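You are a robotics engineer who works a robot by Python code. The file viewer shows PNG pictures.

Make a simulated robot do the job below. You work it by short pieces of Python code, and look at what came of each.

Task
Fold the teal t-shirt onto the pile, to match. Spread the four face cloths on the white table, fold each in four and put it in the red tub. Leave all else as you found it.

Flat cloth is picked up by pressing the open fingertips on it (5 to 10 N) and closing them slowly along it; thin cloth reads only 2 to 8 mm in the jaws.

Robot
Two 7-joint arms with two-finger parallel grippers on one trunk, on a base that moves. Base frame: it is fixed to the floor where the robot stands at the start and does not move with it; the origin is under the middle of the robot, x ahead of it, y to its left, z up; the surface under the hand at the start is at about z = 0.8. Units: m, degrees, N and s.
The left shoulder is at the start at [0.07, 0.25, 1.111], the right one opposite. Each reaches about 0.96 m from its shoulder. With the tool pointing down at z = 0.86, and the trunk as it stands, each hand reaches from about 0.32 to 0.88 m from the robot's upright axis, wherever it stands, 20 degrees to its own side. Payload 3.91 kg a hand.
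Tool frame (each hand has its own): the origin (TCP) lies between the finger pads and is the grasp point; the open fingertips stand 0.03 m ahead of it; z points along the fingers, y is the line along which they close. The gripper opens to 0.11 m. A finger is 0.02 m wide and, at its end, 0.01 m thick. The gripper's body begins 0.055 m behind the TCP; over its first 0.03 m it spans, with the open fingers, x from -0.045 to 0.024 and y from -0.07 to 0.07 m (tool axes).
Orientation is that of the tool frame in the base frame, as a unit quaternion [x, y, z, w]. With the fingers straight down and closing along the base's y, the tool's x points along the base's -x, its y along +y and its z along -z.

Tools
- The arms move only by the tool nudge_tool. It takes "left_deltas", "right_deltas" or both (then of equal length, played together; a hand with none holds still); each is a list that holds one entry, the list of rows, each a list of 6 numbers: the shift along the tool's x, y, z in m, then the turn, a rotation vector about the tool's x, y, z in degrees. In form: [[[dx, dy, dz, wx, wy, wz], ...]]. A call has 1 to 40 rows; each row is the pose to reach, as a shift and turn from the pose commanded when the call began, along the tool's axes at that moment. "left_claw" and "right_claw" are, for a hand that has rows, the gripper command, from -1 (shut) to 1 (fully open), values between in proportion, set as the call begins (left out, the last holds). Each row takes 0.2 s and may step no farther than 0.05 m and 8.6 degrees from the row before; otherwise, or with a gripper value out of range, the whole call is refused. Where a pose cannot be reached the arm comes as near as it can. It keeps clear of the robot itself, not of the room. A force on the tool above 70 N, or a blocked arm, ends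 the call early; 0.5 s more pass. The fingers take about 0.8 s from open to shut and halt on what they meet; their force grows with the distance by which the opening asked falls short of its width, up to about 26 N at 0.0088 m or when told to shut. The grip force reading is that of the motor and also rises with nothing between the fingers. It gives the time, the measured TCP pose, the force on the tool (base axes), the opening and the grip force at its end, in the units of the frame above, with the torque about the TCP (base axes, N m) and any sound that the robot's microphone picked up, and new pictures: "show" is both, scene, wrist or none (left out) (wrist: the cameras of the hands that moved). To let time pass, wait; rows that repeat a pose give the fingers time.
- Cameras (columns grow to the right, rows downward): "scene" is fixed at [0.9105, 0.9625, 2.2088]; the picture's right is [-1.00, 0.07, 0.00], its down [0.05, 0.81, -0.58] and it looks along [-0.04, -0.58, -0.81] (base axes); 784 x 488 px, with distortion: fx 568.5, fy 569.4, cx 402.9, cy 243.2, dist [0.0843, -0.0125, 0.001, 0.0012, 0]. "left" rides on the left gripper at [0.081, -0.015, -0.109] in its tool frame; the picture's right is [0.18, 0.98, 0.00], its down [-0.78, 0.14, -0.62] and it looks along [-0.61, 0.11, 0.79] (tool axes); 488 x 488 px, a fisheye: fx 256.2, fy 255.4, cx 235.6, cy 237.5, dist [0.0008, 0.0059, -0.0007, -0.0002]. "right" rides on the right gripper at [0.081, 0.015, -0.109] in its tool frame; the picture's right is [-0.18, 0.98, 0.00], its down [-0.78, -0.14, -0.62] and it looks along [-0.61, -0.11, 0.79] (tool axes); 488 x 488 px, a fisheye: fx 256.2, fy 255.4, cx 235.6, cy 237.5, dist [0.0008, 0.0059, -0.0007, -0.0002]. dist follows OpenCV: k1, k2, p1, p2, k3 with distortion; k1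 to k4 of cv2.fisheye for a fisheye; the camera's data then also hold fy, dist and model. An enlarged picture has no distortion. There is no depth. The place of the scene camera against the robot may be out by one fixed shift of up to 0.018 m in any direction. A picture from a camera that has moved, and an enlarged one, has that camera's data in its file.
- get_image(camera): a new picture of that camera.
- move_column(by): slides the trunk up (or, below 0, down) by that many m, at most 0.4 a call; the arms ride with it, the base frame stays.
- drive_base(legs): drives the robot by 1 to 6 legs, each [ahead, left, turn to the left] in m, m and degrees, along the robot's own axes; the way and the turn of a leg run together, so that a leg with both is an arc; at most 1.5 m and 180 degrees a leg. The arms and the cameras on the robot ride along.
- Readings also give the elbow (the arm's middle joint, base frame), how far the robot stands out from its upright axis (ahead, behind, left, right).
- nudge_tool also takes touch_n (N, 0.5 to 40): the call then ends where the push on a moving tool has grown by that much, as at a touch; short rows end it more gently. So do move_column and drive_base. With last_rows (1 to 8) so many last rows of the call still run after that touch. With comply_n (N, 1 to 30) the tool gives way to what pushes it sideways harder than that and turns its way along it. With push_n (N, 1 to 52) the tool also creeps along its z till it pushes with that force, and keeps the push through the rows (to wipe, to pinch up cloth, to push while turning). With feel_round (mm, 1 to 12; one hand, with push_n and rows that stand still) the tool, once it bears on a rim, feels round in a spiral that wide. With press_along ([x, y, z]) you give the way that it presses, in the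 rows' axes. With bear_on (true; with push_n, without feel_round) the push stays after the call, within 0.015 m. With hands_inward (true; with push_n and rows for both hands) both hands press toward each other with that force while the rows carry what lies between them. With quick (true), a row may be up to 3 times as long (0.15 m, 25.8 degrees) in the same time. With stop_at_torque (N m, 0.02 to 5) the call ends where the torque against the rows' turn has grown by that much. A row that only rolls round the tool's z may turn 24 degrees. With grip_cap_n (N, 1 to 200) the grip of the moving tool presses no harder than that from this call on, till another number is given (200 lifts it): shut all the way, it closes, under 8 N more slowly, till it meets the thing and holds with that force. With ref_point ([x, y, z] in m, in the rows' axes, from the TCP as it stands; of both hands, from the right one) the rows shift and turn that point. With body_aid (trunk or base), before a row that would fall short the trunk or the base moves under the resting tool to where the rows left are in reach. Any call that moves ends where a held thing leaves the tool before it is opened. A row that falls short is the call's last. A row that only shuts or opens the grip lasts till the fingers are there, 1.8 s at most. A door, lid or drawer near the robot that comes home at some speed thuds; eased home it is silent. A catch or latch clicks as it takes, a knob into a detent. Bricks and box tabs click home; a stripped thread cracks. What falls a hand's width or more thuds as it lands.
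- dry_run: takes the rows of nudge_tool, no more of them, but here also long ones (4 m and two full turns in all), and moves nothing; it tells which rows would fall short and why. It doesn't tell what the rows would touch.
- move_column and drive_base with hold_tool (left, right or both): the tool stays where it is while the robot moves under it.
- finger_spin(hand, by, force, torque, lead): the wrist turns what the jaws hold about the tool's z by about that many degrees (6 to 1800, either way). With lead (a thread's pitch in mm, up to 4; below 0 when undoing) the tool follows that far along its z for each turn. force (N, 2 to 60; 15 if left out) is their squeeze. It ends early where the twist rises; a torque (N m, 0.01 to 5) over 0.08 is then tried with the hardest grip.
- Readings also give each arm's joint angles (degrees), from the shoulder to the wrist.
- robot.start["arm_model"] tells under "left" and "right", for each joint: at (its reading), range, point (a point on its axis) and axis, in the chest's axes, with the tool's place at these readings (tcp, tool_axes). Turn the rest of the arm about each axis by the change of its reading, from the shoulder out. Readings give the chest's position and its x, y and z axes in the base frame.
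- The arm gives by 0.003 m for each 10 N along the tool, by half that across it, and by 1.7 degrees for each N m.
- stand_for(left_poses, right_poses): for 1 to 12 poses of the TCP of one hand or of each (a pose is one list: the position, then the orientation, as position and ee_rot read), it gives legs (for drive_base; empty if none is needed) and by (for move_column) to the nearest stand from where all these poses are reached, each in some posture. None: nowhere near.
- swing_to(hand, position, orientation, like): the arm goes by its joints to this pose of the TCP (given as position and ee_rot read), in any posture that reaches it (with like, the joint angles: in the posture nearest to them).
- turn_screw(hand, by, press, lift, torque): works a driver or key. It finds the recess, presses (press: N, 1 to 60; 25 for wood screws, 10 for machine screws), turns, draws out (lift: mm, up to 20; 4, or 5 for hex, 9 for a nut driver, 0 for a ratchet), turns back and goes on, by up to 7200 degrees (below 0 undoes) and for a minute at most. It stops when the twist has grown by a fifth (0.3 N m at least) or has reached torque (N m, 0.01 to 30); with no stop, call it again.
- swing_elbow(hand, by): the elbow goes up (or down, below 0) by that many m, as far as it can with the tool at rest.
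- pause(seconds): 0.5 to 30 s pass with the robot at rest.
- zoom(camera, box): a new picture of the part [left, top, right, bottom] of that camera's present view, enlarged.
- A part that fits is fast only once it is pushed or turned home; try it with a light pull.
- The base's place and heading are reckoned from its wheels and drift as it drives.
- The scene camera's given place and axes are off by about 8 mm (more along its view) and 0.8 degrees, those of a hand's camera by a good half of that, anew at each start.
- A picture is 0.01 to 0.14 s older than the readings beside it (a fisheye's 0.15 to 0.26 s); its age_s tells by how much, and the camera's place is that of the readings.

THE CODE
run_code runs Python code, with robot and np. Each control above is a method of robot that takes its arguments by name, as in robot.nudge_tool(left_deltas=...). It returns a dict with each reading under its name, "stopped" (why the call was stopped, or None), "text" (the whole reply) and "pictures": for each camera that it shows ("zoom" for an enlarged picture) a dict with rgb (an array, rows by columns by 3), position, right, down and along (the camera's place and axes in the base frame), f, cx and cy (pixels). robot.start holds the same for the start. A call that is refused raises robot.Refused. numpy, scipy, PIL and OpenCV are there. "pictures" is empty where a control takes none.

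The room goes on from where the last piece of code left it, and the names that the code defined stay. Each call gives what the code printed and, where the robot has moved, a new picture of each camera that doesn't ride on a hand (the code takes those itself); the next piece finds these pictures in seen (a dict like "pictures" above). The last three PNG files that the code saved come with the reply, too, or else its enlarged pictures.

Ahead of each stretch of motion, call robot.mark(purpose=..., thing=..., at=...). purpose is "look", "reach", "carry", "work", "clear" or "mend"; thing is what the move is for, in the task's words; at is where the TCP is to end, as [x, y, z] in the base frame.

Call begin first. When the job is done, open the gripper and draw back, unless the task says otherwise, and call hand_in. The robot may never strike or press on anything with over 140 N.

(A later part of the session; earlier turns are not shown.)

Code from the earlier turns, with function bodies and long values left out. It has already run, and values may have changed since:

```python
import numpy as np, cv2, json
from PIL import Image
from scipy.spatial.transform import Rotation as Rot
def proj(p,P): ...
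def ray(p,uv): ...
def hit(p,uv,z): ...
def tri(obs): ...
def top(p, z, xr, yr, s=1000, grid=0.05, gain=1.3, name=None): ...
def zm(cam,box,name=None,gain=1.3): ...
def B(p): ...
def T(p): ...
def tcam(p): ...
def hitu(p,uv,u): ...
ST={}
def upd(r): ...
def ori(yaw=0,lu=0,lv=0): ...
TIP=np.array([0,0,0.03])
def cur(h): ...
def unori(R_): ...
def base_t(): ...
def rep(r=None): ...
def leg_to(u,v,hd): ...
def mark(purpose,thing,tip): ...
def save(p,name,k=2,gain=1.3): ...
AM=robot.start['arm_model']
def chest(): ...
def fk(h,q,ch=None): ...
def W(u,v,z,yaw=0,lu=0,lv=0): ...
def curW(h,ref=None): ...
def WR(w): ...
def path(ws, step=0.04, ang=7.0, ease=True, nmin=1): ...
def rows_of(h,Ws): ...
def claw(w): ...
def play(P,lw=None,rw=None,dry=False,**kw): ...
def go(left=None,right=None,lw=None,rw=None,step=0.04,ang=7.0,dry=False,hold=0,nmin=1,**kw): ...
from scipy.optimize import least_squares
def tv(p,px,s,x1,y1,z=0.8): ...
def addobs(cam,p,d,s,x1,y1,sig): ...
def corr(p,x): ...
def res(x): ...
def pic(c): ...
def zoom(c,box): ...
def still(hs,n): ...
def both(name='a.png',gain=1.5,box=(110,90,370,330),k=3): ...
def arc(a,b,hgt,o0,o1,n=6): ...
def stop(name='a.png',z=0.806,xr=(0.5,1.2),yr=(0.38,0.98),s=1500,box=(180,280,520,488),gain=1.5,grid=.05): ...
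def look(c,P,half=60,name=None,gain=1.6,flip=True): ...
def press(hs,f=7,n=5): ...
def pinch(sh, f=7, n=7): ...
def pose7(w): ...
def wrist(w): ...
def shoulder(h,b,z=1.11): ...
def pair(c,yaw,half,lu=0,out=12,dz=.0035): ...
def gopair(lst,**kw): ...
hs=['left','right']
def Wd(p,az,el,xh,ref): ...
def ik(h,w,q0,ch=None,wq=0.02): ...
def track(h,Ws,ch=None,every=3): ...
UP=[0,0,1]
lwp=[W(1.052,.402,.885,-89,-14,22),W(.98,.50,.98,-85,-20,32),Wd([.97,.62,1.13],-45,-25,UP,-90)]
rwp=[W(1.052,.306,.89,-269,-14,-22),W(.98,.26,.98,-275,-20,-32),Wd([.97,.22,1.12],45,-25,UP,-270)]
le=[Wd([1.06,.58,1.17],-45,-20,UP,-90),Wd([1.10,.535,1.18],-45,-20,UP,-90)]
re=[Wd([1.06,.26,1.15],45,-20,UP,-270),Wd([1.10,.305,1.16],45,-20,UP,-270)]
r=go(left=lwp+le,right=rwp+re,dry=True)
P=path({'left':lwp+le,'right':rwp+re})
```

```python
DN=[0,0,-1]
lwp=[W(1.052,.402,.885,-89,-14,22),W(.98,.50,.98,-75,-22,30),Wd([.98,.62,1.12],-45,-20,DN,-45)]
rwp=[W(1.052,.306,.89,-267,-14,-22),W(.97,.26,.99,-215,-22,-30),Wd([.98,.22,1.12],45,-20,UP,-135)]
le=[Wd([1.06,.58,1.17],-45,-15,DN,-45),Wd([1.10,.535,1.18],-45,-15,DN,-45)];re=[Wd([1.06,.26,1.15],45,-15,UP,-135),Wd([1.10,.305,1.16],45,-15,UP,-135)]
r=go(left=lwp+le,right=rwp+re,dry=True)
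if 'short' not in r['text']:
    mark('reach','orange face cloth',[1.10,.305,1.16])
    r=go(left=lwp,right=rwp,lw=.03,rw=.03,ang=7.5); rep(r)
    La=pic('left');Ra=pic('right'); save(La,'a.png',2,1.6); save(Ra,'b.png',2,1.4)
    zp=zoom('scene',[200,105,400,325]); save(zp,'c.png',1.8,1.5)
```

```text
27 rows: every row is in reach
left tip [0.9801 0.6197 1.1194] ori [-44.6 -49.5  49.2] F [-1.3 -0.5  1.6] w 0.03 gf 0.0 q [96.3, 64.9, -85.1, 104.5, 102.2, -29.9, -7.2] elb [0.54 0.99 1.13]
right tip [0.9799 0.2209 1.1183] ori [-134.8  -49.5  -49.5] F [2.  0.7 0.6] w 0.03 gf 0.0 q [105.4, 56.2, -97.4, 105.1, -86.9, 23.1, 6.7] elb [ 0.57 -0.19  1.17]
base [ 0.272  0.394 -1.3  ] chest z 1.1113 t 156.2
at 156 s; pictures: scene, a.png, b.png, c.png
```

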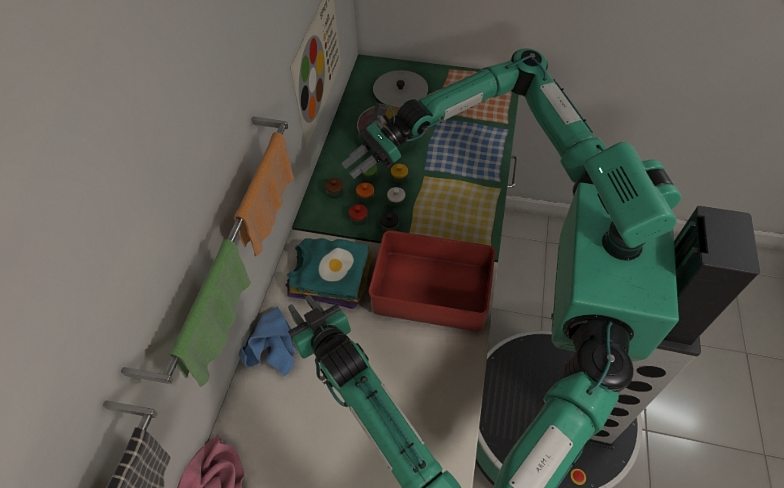

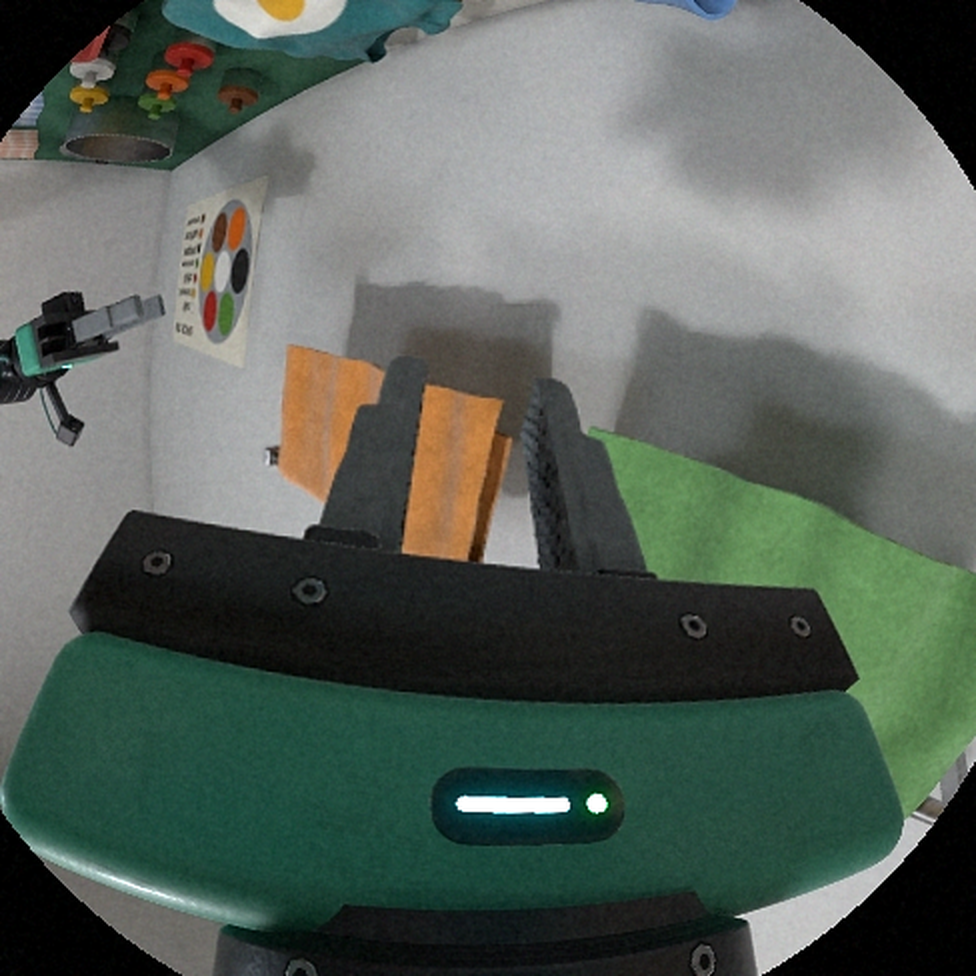

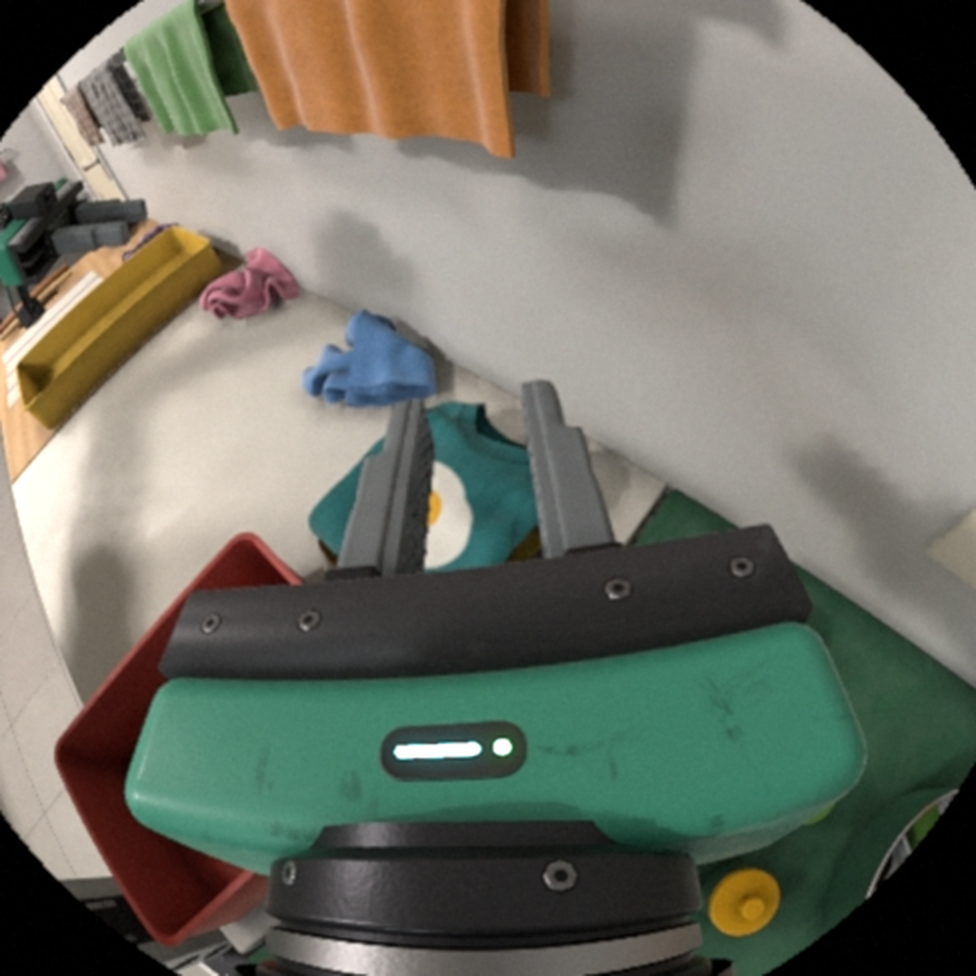

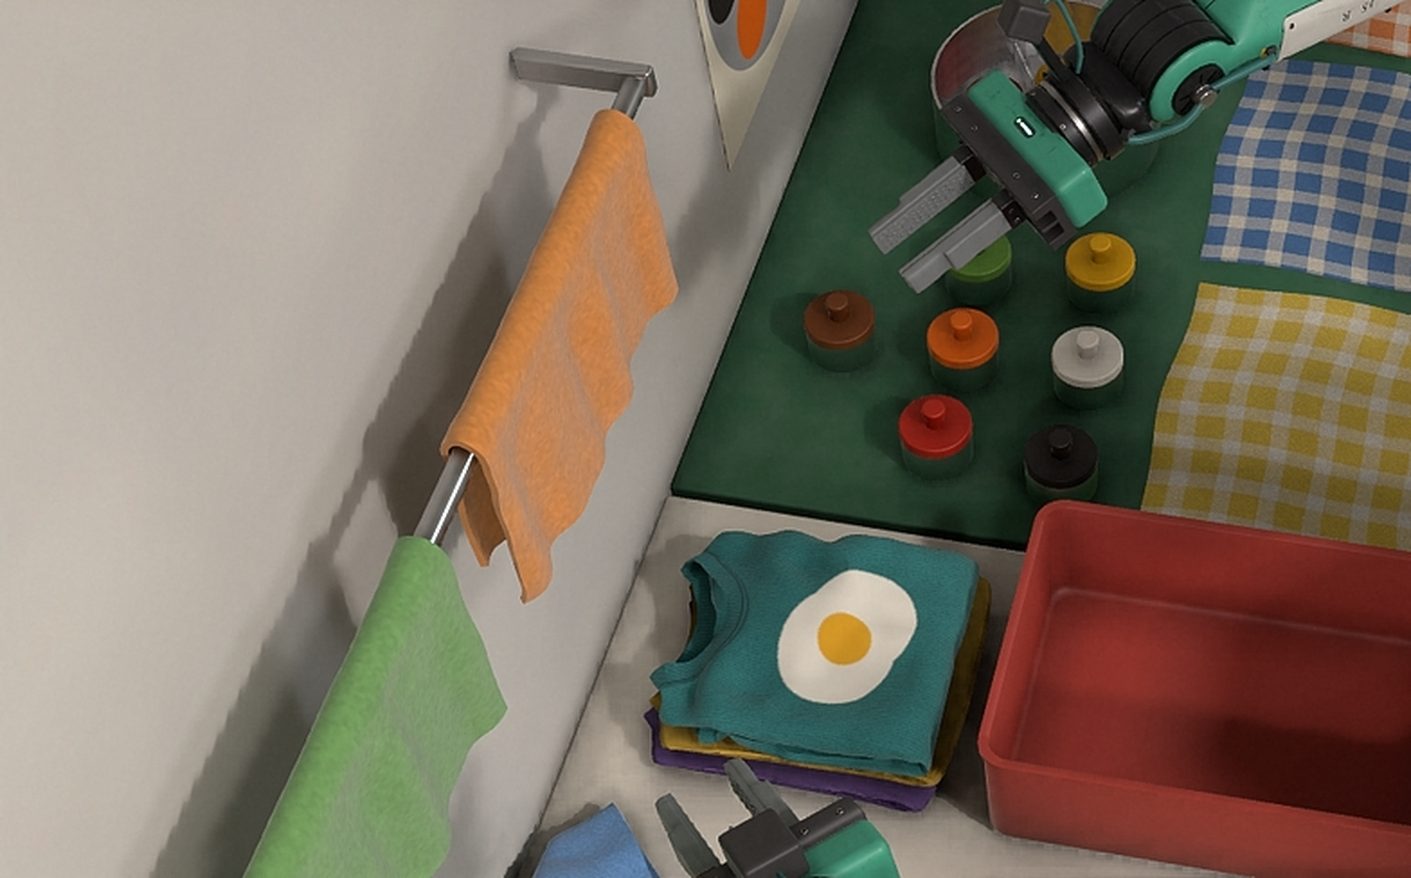

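```python
def h2(uv,k=2): return (np.array(uv,float)+.5)/k-.5
def show(n,obs):
    X,e=tri(obs); print(n,X.round(4),np.round(e,4)); return X
FL=show('FL',[(La,h2((502,400))),(Ra,h2((277,129)))]); FR=show('FR',[(La,h2((288,345))),(Ra,h2((514,156)))])
GR=show('GR',[(La,h2((590,428))),(Ra,h2((237,134)))])
# shift of the scene camera against the present odometry
def scene_shift(p,pairs):
    def f(d):
        q=dict(p); q['position']=p['position']+np.r_[d,0]; return np.concatenate([proj(q,X)-uv for X,uv in pairs])
    s=least_squares(f,[0,0]); print('shift',s.x.round(4),s.fun.round(1)); return np.r_[s.x,0]
d=scene_shift(zp,[(FL,h2((526,603),1.8)),(FR,h2((678,290),1.8)),(GR,h2((507,708),1.8))])
zq=dict(zp); zq['position']=zp['position']+d
show('rearL',[(La,h2((512,438))),(zq,h2((486,567),1.8))])
print('rearR',hitu(Ra,h2((550,97)),1.12).round(3),hitu(Ra,h2((550,97)),1.13).round(3))
show('FL3',[(La,h2((502,400))),(Ra,h2((277,129))),(zq,h2((526,603),1.8))]);show('FR3',[(La,h2((288,345))),(Ra,h2((514,156))),(zq,h2((678,290),1.8))]);
```

```text
FL [1.1058 0.5363 1.1414] [0.0032 0.0032]
FR [1.0977 0.2922 1.1454] [0.0013 0.0013]
GR [1.0978 0.6006 1.1399] [0.0034 0.0034]
shift [0.0062 0.0061] [ 2.4  2.9 -1.1 -4.4 -1.3  0.7]
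rearL [1.1267 0.5338 1.1706] [0.0012 0.0012]
rearR [1.12  0.285 1.169] [1.13  0.292 1.166]
FL3 [1.1071 0.5352 1.1421] [0.0027 0.004  0.0019]
FR3 [1.0969 0.2943 1.1441] [0.0022 0.0022 0.0026]
at 156 s; pictures: none, as the robot has not moved
```

```python
def dirv(az,el): a,e=np.radians([az,el]); return np.array([np.cos(e)*np.cos(a),np.cos(e)*np.sin(a),np.sin(e)])
def railgrasp(C,side,az=39,el=-12,w=.04,dep=.032,dz=.010):
    s=1 if side=='left' else -1; a=np.radians(az)
    c=np.array([np.sin(a),s*np.cos(a),0]); p=C+np.array([0,-s*dep,dz])+c*w/2
    xh,ref=(DN,-45) if side=='left' else (UP,-135)
    return [Wd(p-dirv(-s*az,el)*b,-s*az,el,xh,ref) for b in(.065,0)]
gl=railgrasp(np.array([1.106,.536,1.142]),'left'); gr=railgrasp(np.array([1.097,.293,1.145]),'right')
r=go(left=gl,right=gr,dry=True)
r=go(left=gl,right=gr,lw=.04,rw=.04,step=.025); rep(r); both('a.png',box=(60,40,420,330),k=2.2)
save(zoom('scene',[200,150,340,300]),'c.png',1.6,1.5)
```

```text
6 rows: every row is in reach
left tip [1.1182 0.519  1.1519] ori [-39.4 -60.7  49.2] F [-1.7 -0.3  1.8] w 0.04 gf 0.0 q [97.7, 42.0, -88.7, 83.1, 84.7, -19.1, 9.9] elb [0.66 0.89 1.15]
right tip [1.1098 0.3076 1.1554] ori [-141.1  -60.6  -48.8] F [2.2 1.  0.6] w 0.04 gf 0.1 q [103.0, 35.3, -96.4, 82.8, -106.1, 16.2, 26.8] elb [ 0.67 -0.08  1.19]
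base [ 0.272  0.394 -1.3  ] chest z 1.1108 t 159.2
at 159 s; pictures: scene, a.png, c.png
```

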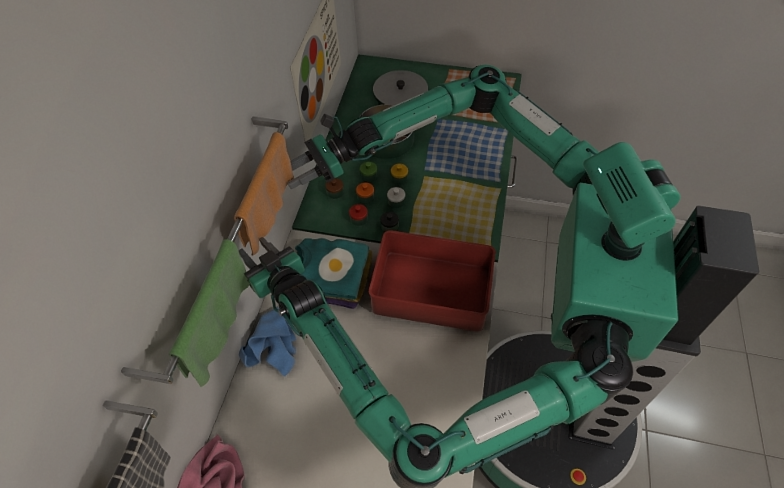

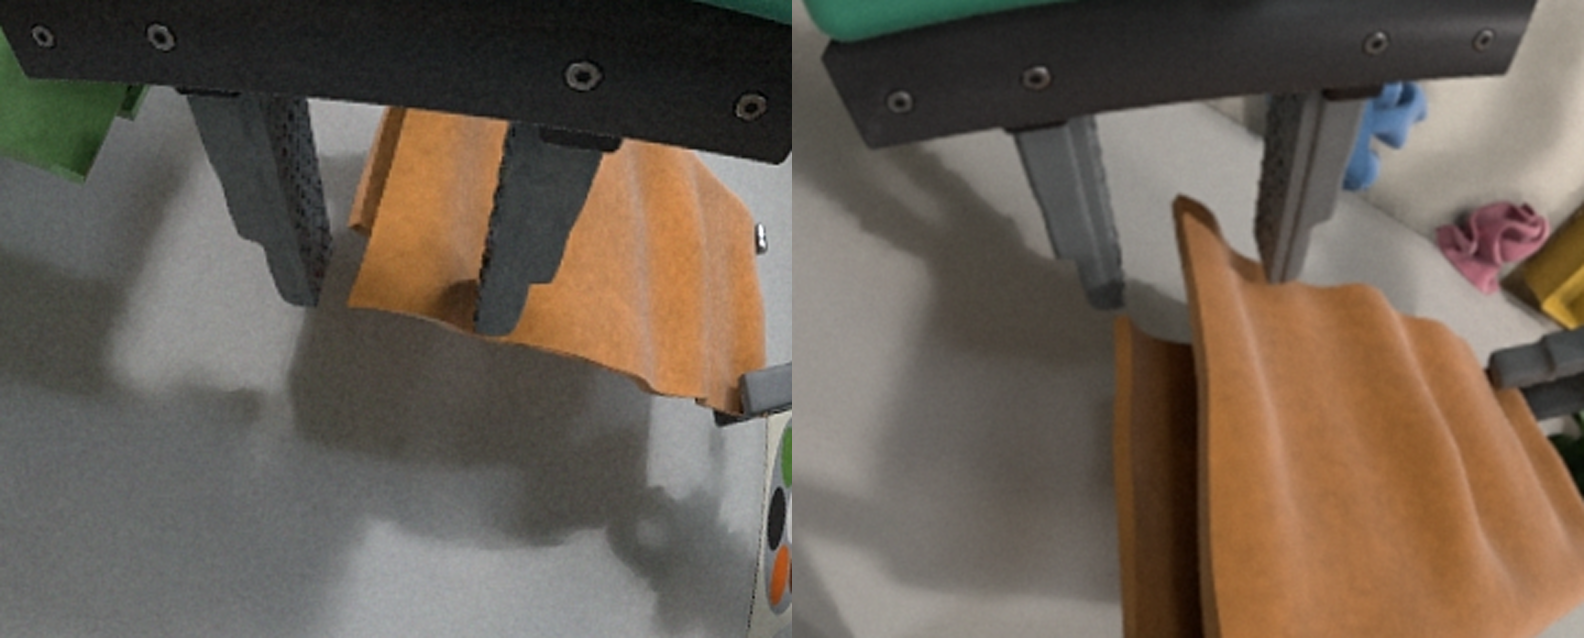

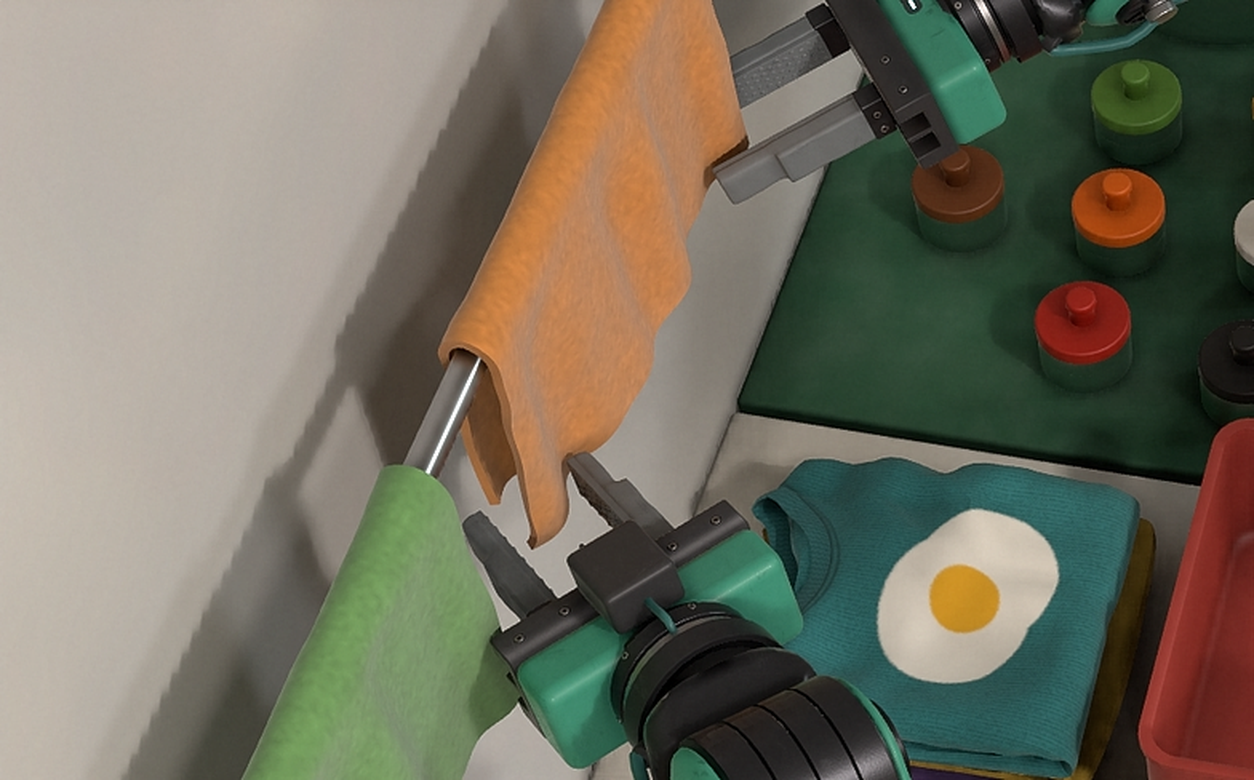

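```python
mark('work','orange face cloth',[1.11,.31,1.155])
r=play({h:[curW(h)+[-.001*i,(-.0008 if h=='left' else .0008)*i,0,0,0,0] for i in(1,2,3,4,4)] for h in hs},lw=0,rw=0); rep(r); both('a.png',box=(60,40,420,330),k=2.2)
def side(c,half,lu,out,tw=0,dz=.0035):
    # side-edge hold: left camera to the robot, right camera to the wall
    return W(c[0],c[1]+half,c[2],-tw,lu,out),W(c[0],c[1]-half,c[2]+dz,-180+tw,lu,-out)
if min(ST['left_grip_width'],ST['right_grip_width'])>.0005:
    lst=[side([1.04,.413,1.185],.102,-50,50,35),side([.93,.413,1.22],.102,-30,46,18),side([.83,.42,1.20],.102,-12,38,4)]
    r=gopair(lst,dry=True)
    if 'short' not in r['text']:
        mark('carry','orange face cloth',[.66,.66,.81])
        r=gopair(lst,step=.025); rep(r); both('b.png',box=(10,0,470,330),k=1.7)
```

```text
left tip [1.1143 0.5153 1.1517] ori [-39.4 -60.5  49.3] F [-1.7 -0.2  1.9] w 0.0036 gf 26.0 q [97.8, 42.1, -88.8, 84.0, 82.6, -19.2, 12.2] elb [0.66 0.89 1.15]
right tip [1.1054 0.3114 1.1546] ori [-141.1  -60.6  -48.8] F [2.4 0.8 0.9] w 0.0028 gf 25.9 q [102.3, 35.4, -95.3, 83.8, -109.4, 17.0, 29.6] elb [ 0.67 -0.08  1.18]
base [ 0.272  0.394 -1.3  ] chest z 1.1108 t 160.3
12 rows: every row is in reach
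left tip [0.8288 0.5221 1.2   ] ori [ -3.7 -12.1  38.2] F [-0.4 -0.9  0.5] w 0.0036 gf 26.6 q [118.4, 52.2, -86.5, 104.4, 124.0, -71.0, 54.4] elb [0.58 0.94 1.24]
right tip [0.8299 0.3182 1.203 ] ori [-176.   -11.9  -38.3] F [ 0.9  0.4 -0.3] w 0.0028 gf 25.8 q [122.5, 42.8, -92.4, 102.0, -54.1, 64.6, 56.4] elb [ 0.6  -0.12  1.28]
base [ 0.272  0.394 -1.3  ] chest z 1.1111 t 164.0
at 165 s; pictures: scene, a.png, b.png
```

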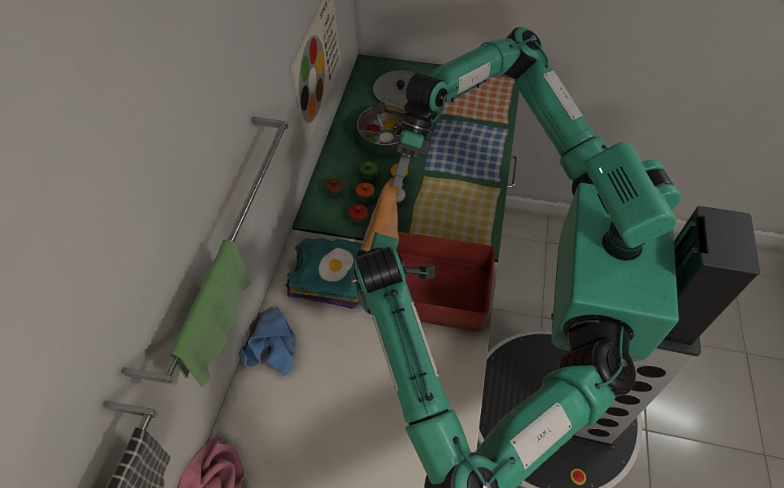

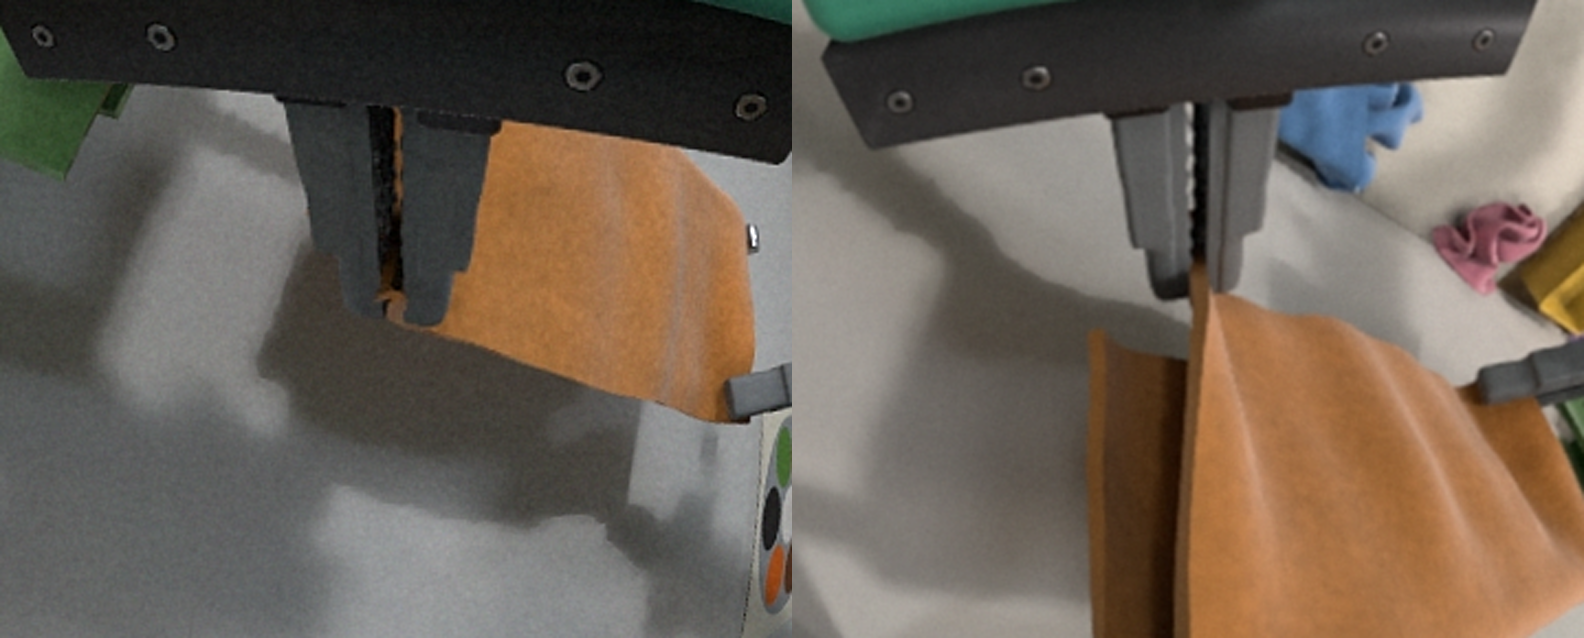

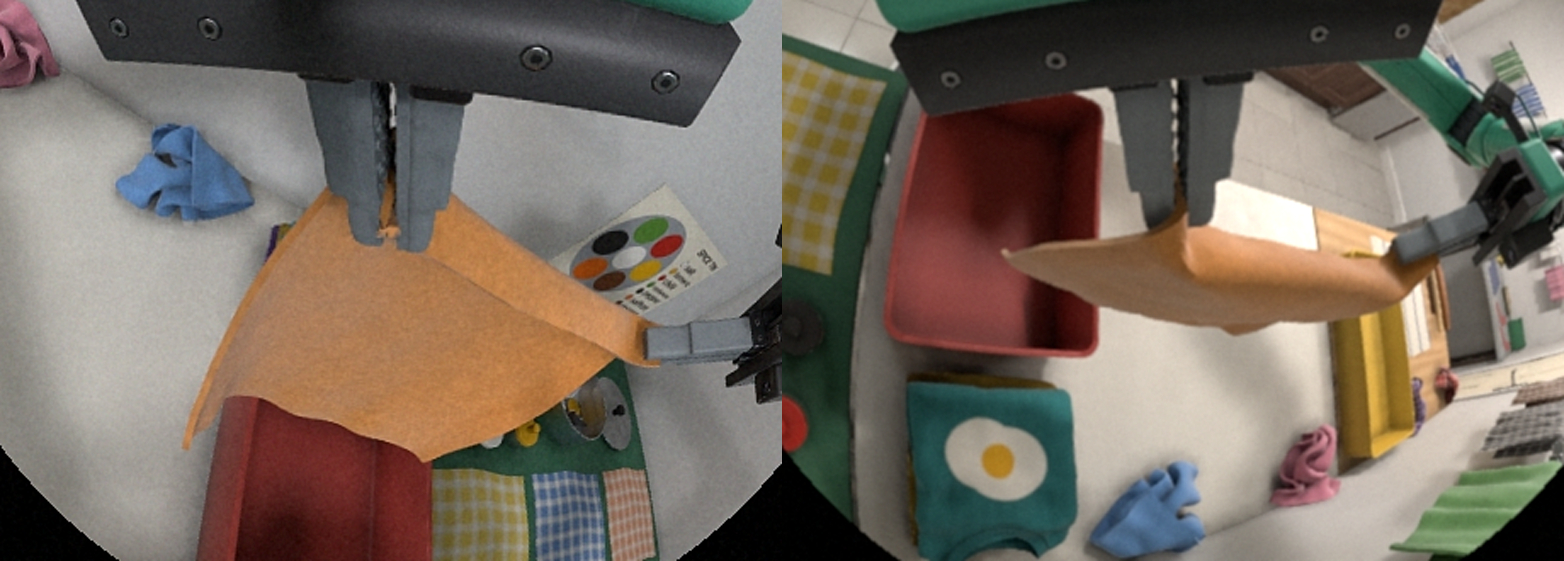

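```python
r=upd(robot.drive_base(legs=[leg_to(0.22,0.70,-1)])); rep(r)
VC=.728
lst=[side([.90,VC,1.13],.103,0,32),side([.925,VC,1.06],.104,0,30),side([.865,VC,1.0],.104,-4,28),side([.77,VC,.91],.104,-6,26),side([.705,VC,.84],.104,-4,25),side([.68,VC,.816],.104,0,25)]
r=gopair(lst,dry=True)
if 'short' not in r['text']:
    mark('work','orange face cloth',[.68,VC,.816])
    r=gopair(lst,step=.03); rep(r); both('b.png',box=(10,0,470,330),k=1.7)
    p=stop('a.png',z=.804,xr=(0.58,1.02),yr=(0.54,0.92),s=2000,box=(270,320,490,488),grid=.02)
```

```text
left tip [0.7735 0.8397 1.1999] ori [ -3.3 -12.3  37.9] F [-0.5 -0.9  0.6] w 0.0036 gf 26.5 q [118.4, 52.1, -86.5, 104.2, 124.0, -71.2, 54.2] elb [0.52 1.25 1.24]
right tip [0.776  0.6356 1.2031] ori [-175.5  -11.7  -38.2] F [1.  0.5 0. ] w 0.0028 gf 26.4 q [122.5, 42.8, -92.3, 102.0, -54.1, 64.5, 56.3] elb [0.55 0.19 1.28]
base [ 0.224  0.702 -0.5  ] chest z 1.111 t 170.7
16 rows: every row is in reach
left tip [0.6802 0.8311 0.816 ] ori [-0.1 -0.1 25.4] F [-0.1 -2.5  0.2] w 0.0036 gf 26.2 q [94.3, 52.8, -111.4, 124.3, 91.2, -49.7, 68.0] elb [0.55 1.26 1.12]
right tip [0.6793 0.624  0.8195] ori [ 1.799e+02  1.000e-01 -2.530e+01] F [0.5 2.1 0. ] w 0.0028 gf 26.2 q [101.2, 41.5, -118.7, 122.6, -87.8, 42.9, 75.5] elb [0.59 0.2  1.16]
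base [ 0.224  0.702 -0.5  ] chest z 1.1108 t 176.1
at 176 s; pictures: scene, b.png, a.png
```

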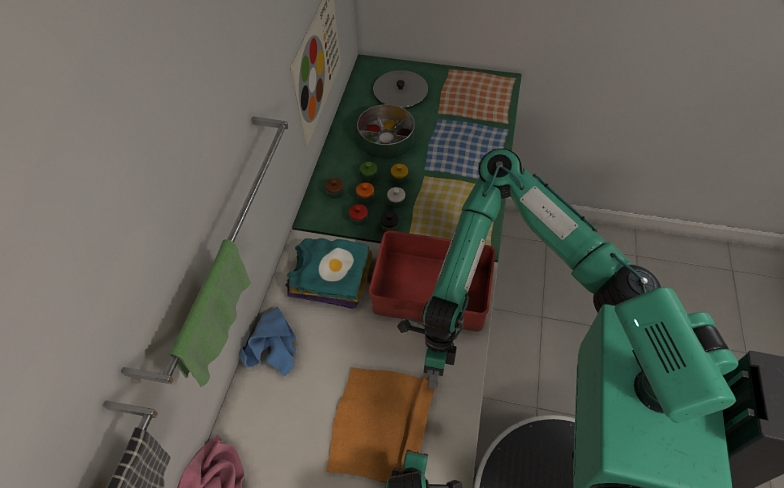

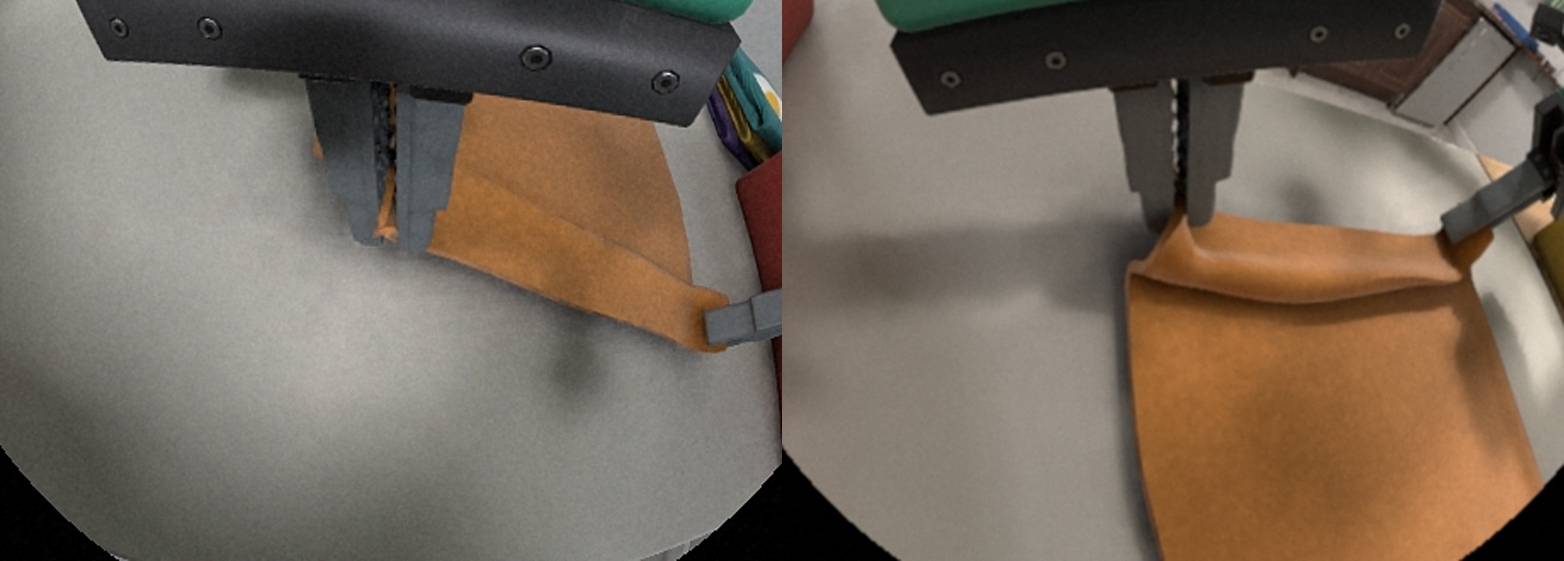

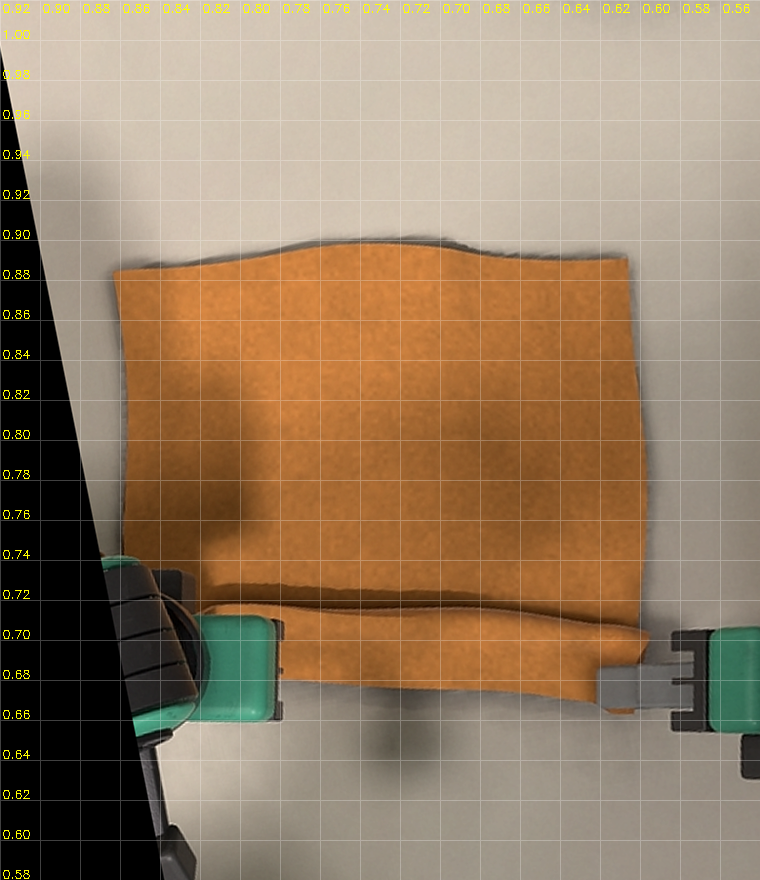

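```python
r=gopair([side([.66,VC,.835],.100,-10,25),side([.632,VC,.826],.100,-8,25),side([.622,VC,.813],.101,-4,25)],step=.015); rep(r); both('b.png',box=(10,0,470,330),k=1.7)
p=stop('a.png',z=.804,xr=(0.56,1.0),yr=(0.54,0.92),s=2000,box=(270,320,490,488),grid=.02)
```

```text
left tip [0.6227 0.8298 0.8127] ori [ 0.1 -3.8 24.9] F [-0.4 -0.9  0.5] w 0.0036 gf 25.3 q [93.0, 55.9, -113.0, 135.6, 75.7, -49.3, 82.0] elb [0.53 1.27 1.12]
right tip [0.6228 0.627  0.8166] ori [-179.8   -4.1  -24.7] F [0.3 0.2 0. ] w 0.0028 gf 26.2 q [101.8, 41.9, -121.4, 133.7, -106.8, 42.5, 94.6] elb [0.59 0.19 1.17]
base [ 0.224  0.702 -0.5  ] chest z 1.1116 t 178.6
at 179 s; pictures: scene, b.png, a.png
```

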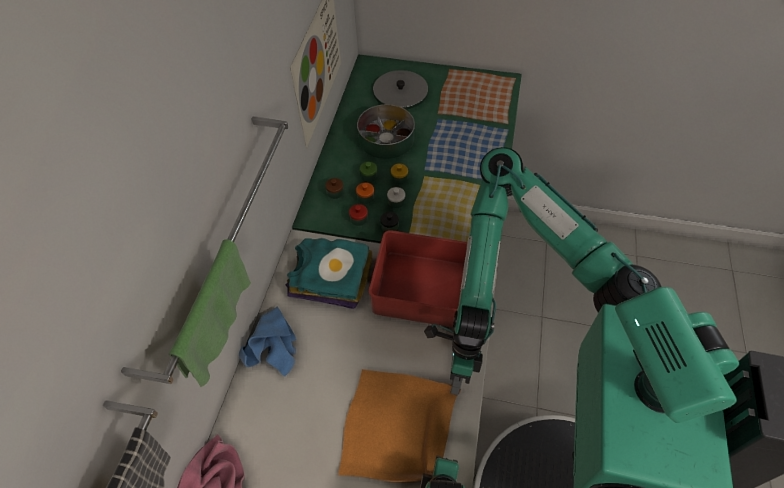

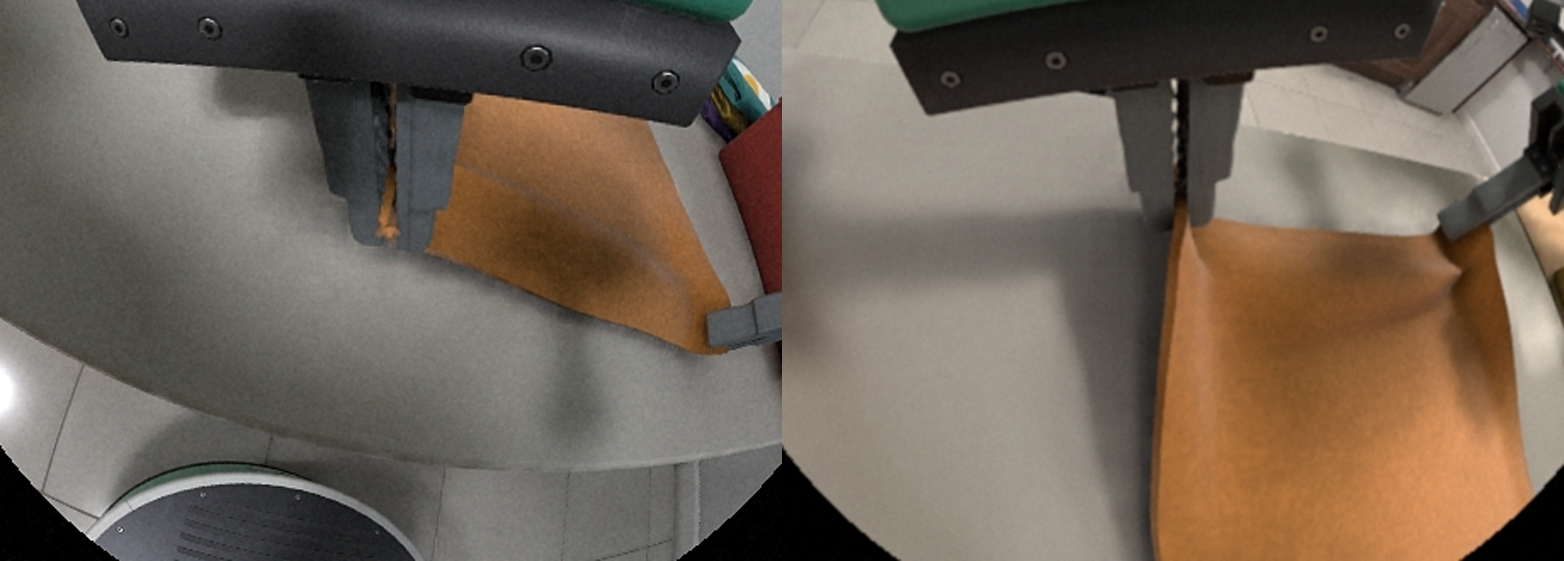

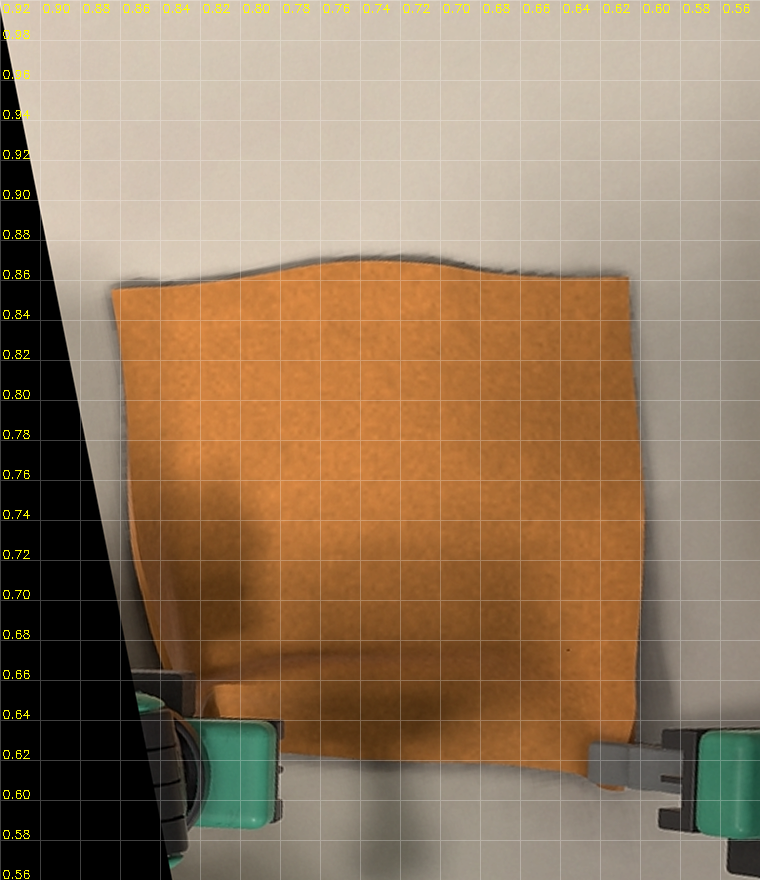

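```python
mark('clear','orange face cloth',[.63,.59,.86])
r=gopair([side([.622,VC,.815],.103,-3,23)],lw=.018,rw=.018,nmin=3)
r=gopair([side([.622,VC,.814],.120,-2,16),side([.624,VC,.822],.138,0,10),side([.63,VC,.87],.142,0,6)],step=.02)
p=stop('a.png',z=.803,xr=(0.56,1.0),yr=(0.54,0.92),s=2000,box=(270,320,490,488),grid=.02)
mark('reach','orange face cloth',[.85,.615,.803])
r=go(left=[W(.625,.76,.885,0,0,2),W(.62,.615,.86,0,0,-3)],right=[W(.76,.595,.89,-180,0,-4),W(.85,.615,.864,-180,0,-3)],lw=.03,rw=.03); rep(r)
a=top(pic('left'),0.803,(0.56,.76),(0.55,0.75),s=3500,gain=1.7,grid=.02);b=top(pic('right'),0.803,(0.72,.92),(0.55,.75),s=3500,gain=1.5,grid=.02)
Image.fromarray(np.hstack([a,b])).save('b.png')
```

```text
left tip [0.6195 0.6151 0.8609] ori [-0.1  0.1 -2.9] F [-0.2  0.   0. ] w 0.0297 gf 0.1 q [103.2, 3.0, -105.8, 110.0, 98.3, -74.3, 104.3] elb [0.68 0.95 1.2 ]
right tip [0.8503 0.6152 0.8634] ori [-1.798e+02 -1.000e-01 -2.800e+00] F [-0.1  0.2  0.1] w 0.0297 gf 0.1 q [105.4, 22.7, -116.0, 88.8, -73.4, 68.5, 59.1] elb [0.65 0.31 1.2 ]
base [ 0.224  0.702 -0.5  ] chest z 1.1106 t 184.2
at 184 s; pictures: scene, a.png, b.png
```

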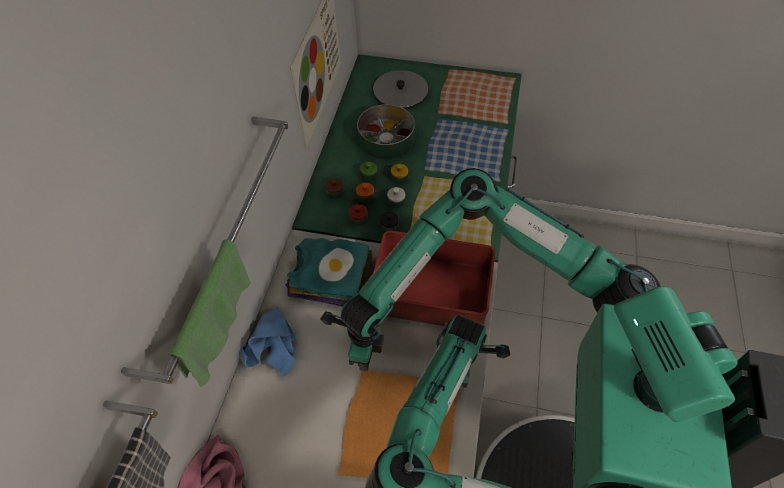

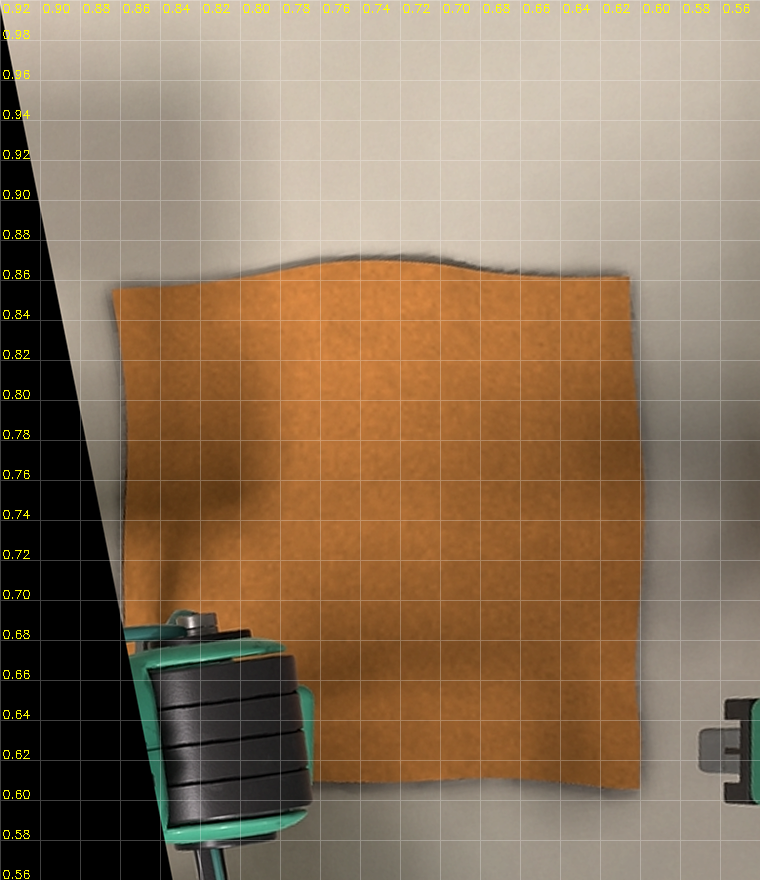

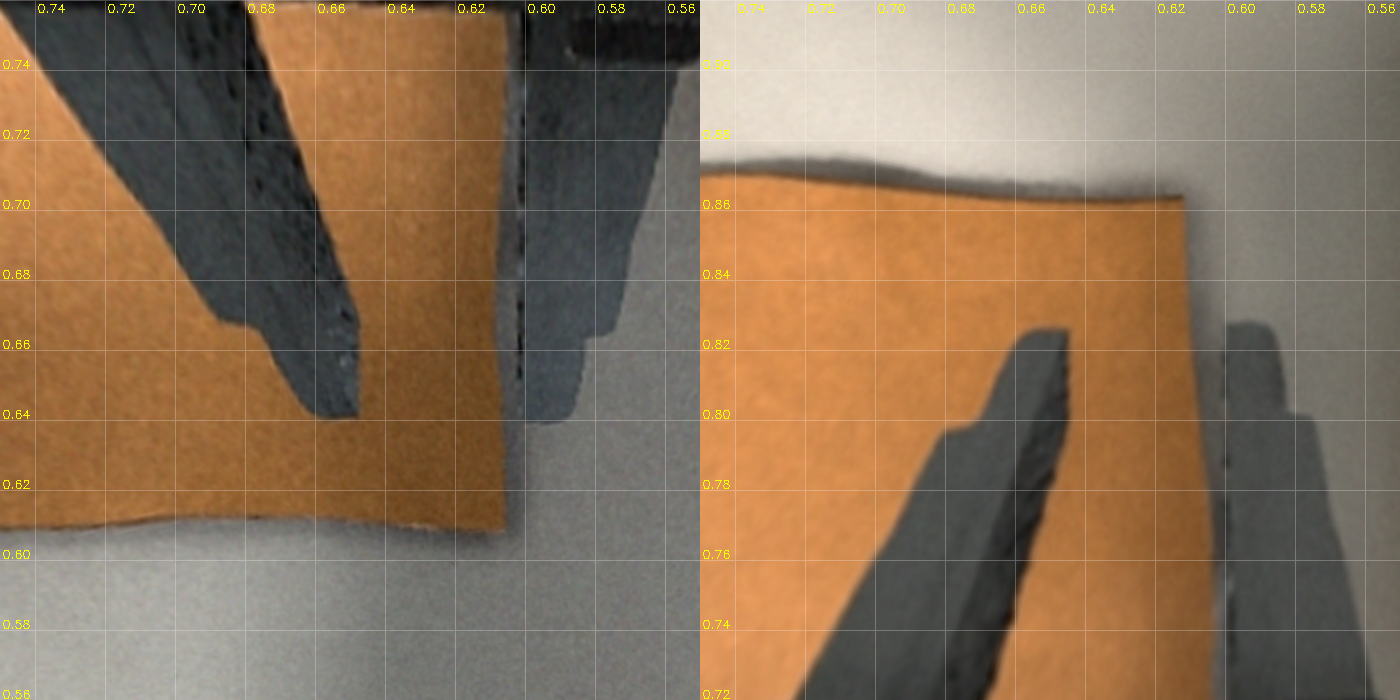

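```python
SSH=np.array([.002,.005,0])
def szoom(box):
    p=zoom('scene',box); p['position']=p['position']+SSH; return p
def stop(name='a.png',z=0.803,xr=(0.56,1.0),yr=(0.54,0.92),s=2000,box=(270,320,490,488),gain=1.5,grid=.02):
    p=szoom(box); top(p,z,xr,yr,s=s,name=name,gain=gain,grid=grid); return p
def tipzoom(name='b.png',half=40,gain=1.7,hs=('left','right')):
    ims=[look(h,cur(h)[0],half)['rgb'][::-1,::-1] for h in hs]
    im=Image.fromarray(np.clip(np.hstack(ims)*gain,0,255).astype(np.uint8)); im.resize((int(im.width*1.5),int(im.height*1.5))).save(name)
r=go(left=[W(.622,.617,.806,0,0,-3)],right=[W(.850,.622,.810,-180,0,-3)],step=.03)
r=press(hs,f=6,n=4); rep(r)
mark('work','orange face cloth',[.85,.63,.803])
r=pinch({'left':[0,.008],'right':[0,.008]},f=6,n=5); rep(r); tipzoom()
```

```text
left tip [0.6219 0.6168 0.8007] ori [ 0.  -0.1 -2.9] F [ 1.  -0.3  4.6] w 0.0297 gf 0.2 q [98.1, 1.8, -110.9, 108.5, 92.0, -70.8, 105.2] elb [0.69 0.94 1.16]
right tip [0.849  0.6229 0.8042] ori [-179.8    0.    -3. ] F [-0.3 -0.3  6.6] w 0.0297 gf 0.5 q [100.7, 20.6, -118.8, 87.1, -76.3, 63.3, 60.1] elb [0.66 0.32 1.17]
base [ 0.224  0.702 -0.5  ] chest z 1.1112 t 186.5
left tip [0.6211 0.625  0.801 ] ori [-0.2 -0.2 -3.3] F [-1.  -0.1  8.4] w 0.0042 gf 25.9 q [98.2, 2.7, -111.1, 109.4, 91.8, -71.0, 105.1] elb [0.69 0.95 1.16]
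right tip [0.8494 0.6313 0.8049] ori [-1.8e+02 -1.0e-01 -3.0e+00] F [-0.7  1.3  6.6] w 0.0039 gf 26.4 q [100.6, 19.7, -118.4, 86.6, -76.2, 63.5, 60.6] elb [0.67 0.33 1.17]
base [ 0.224  0.702 -0.5  ] chest z 1.1111 t 189.0
at 189 s; pictures: scene, b.png
```

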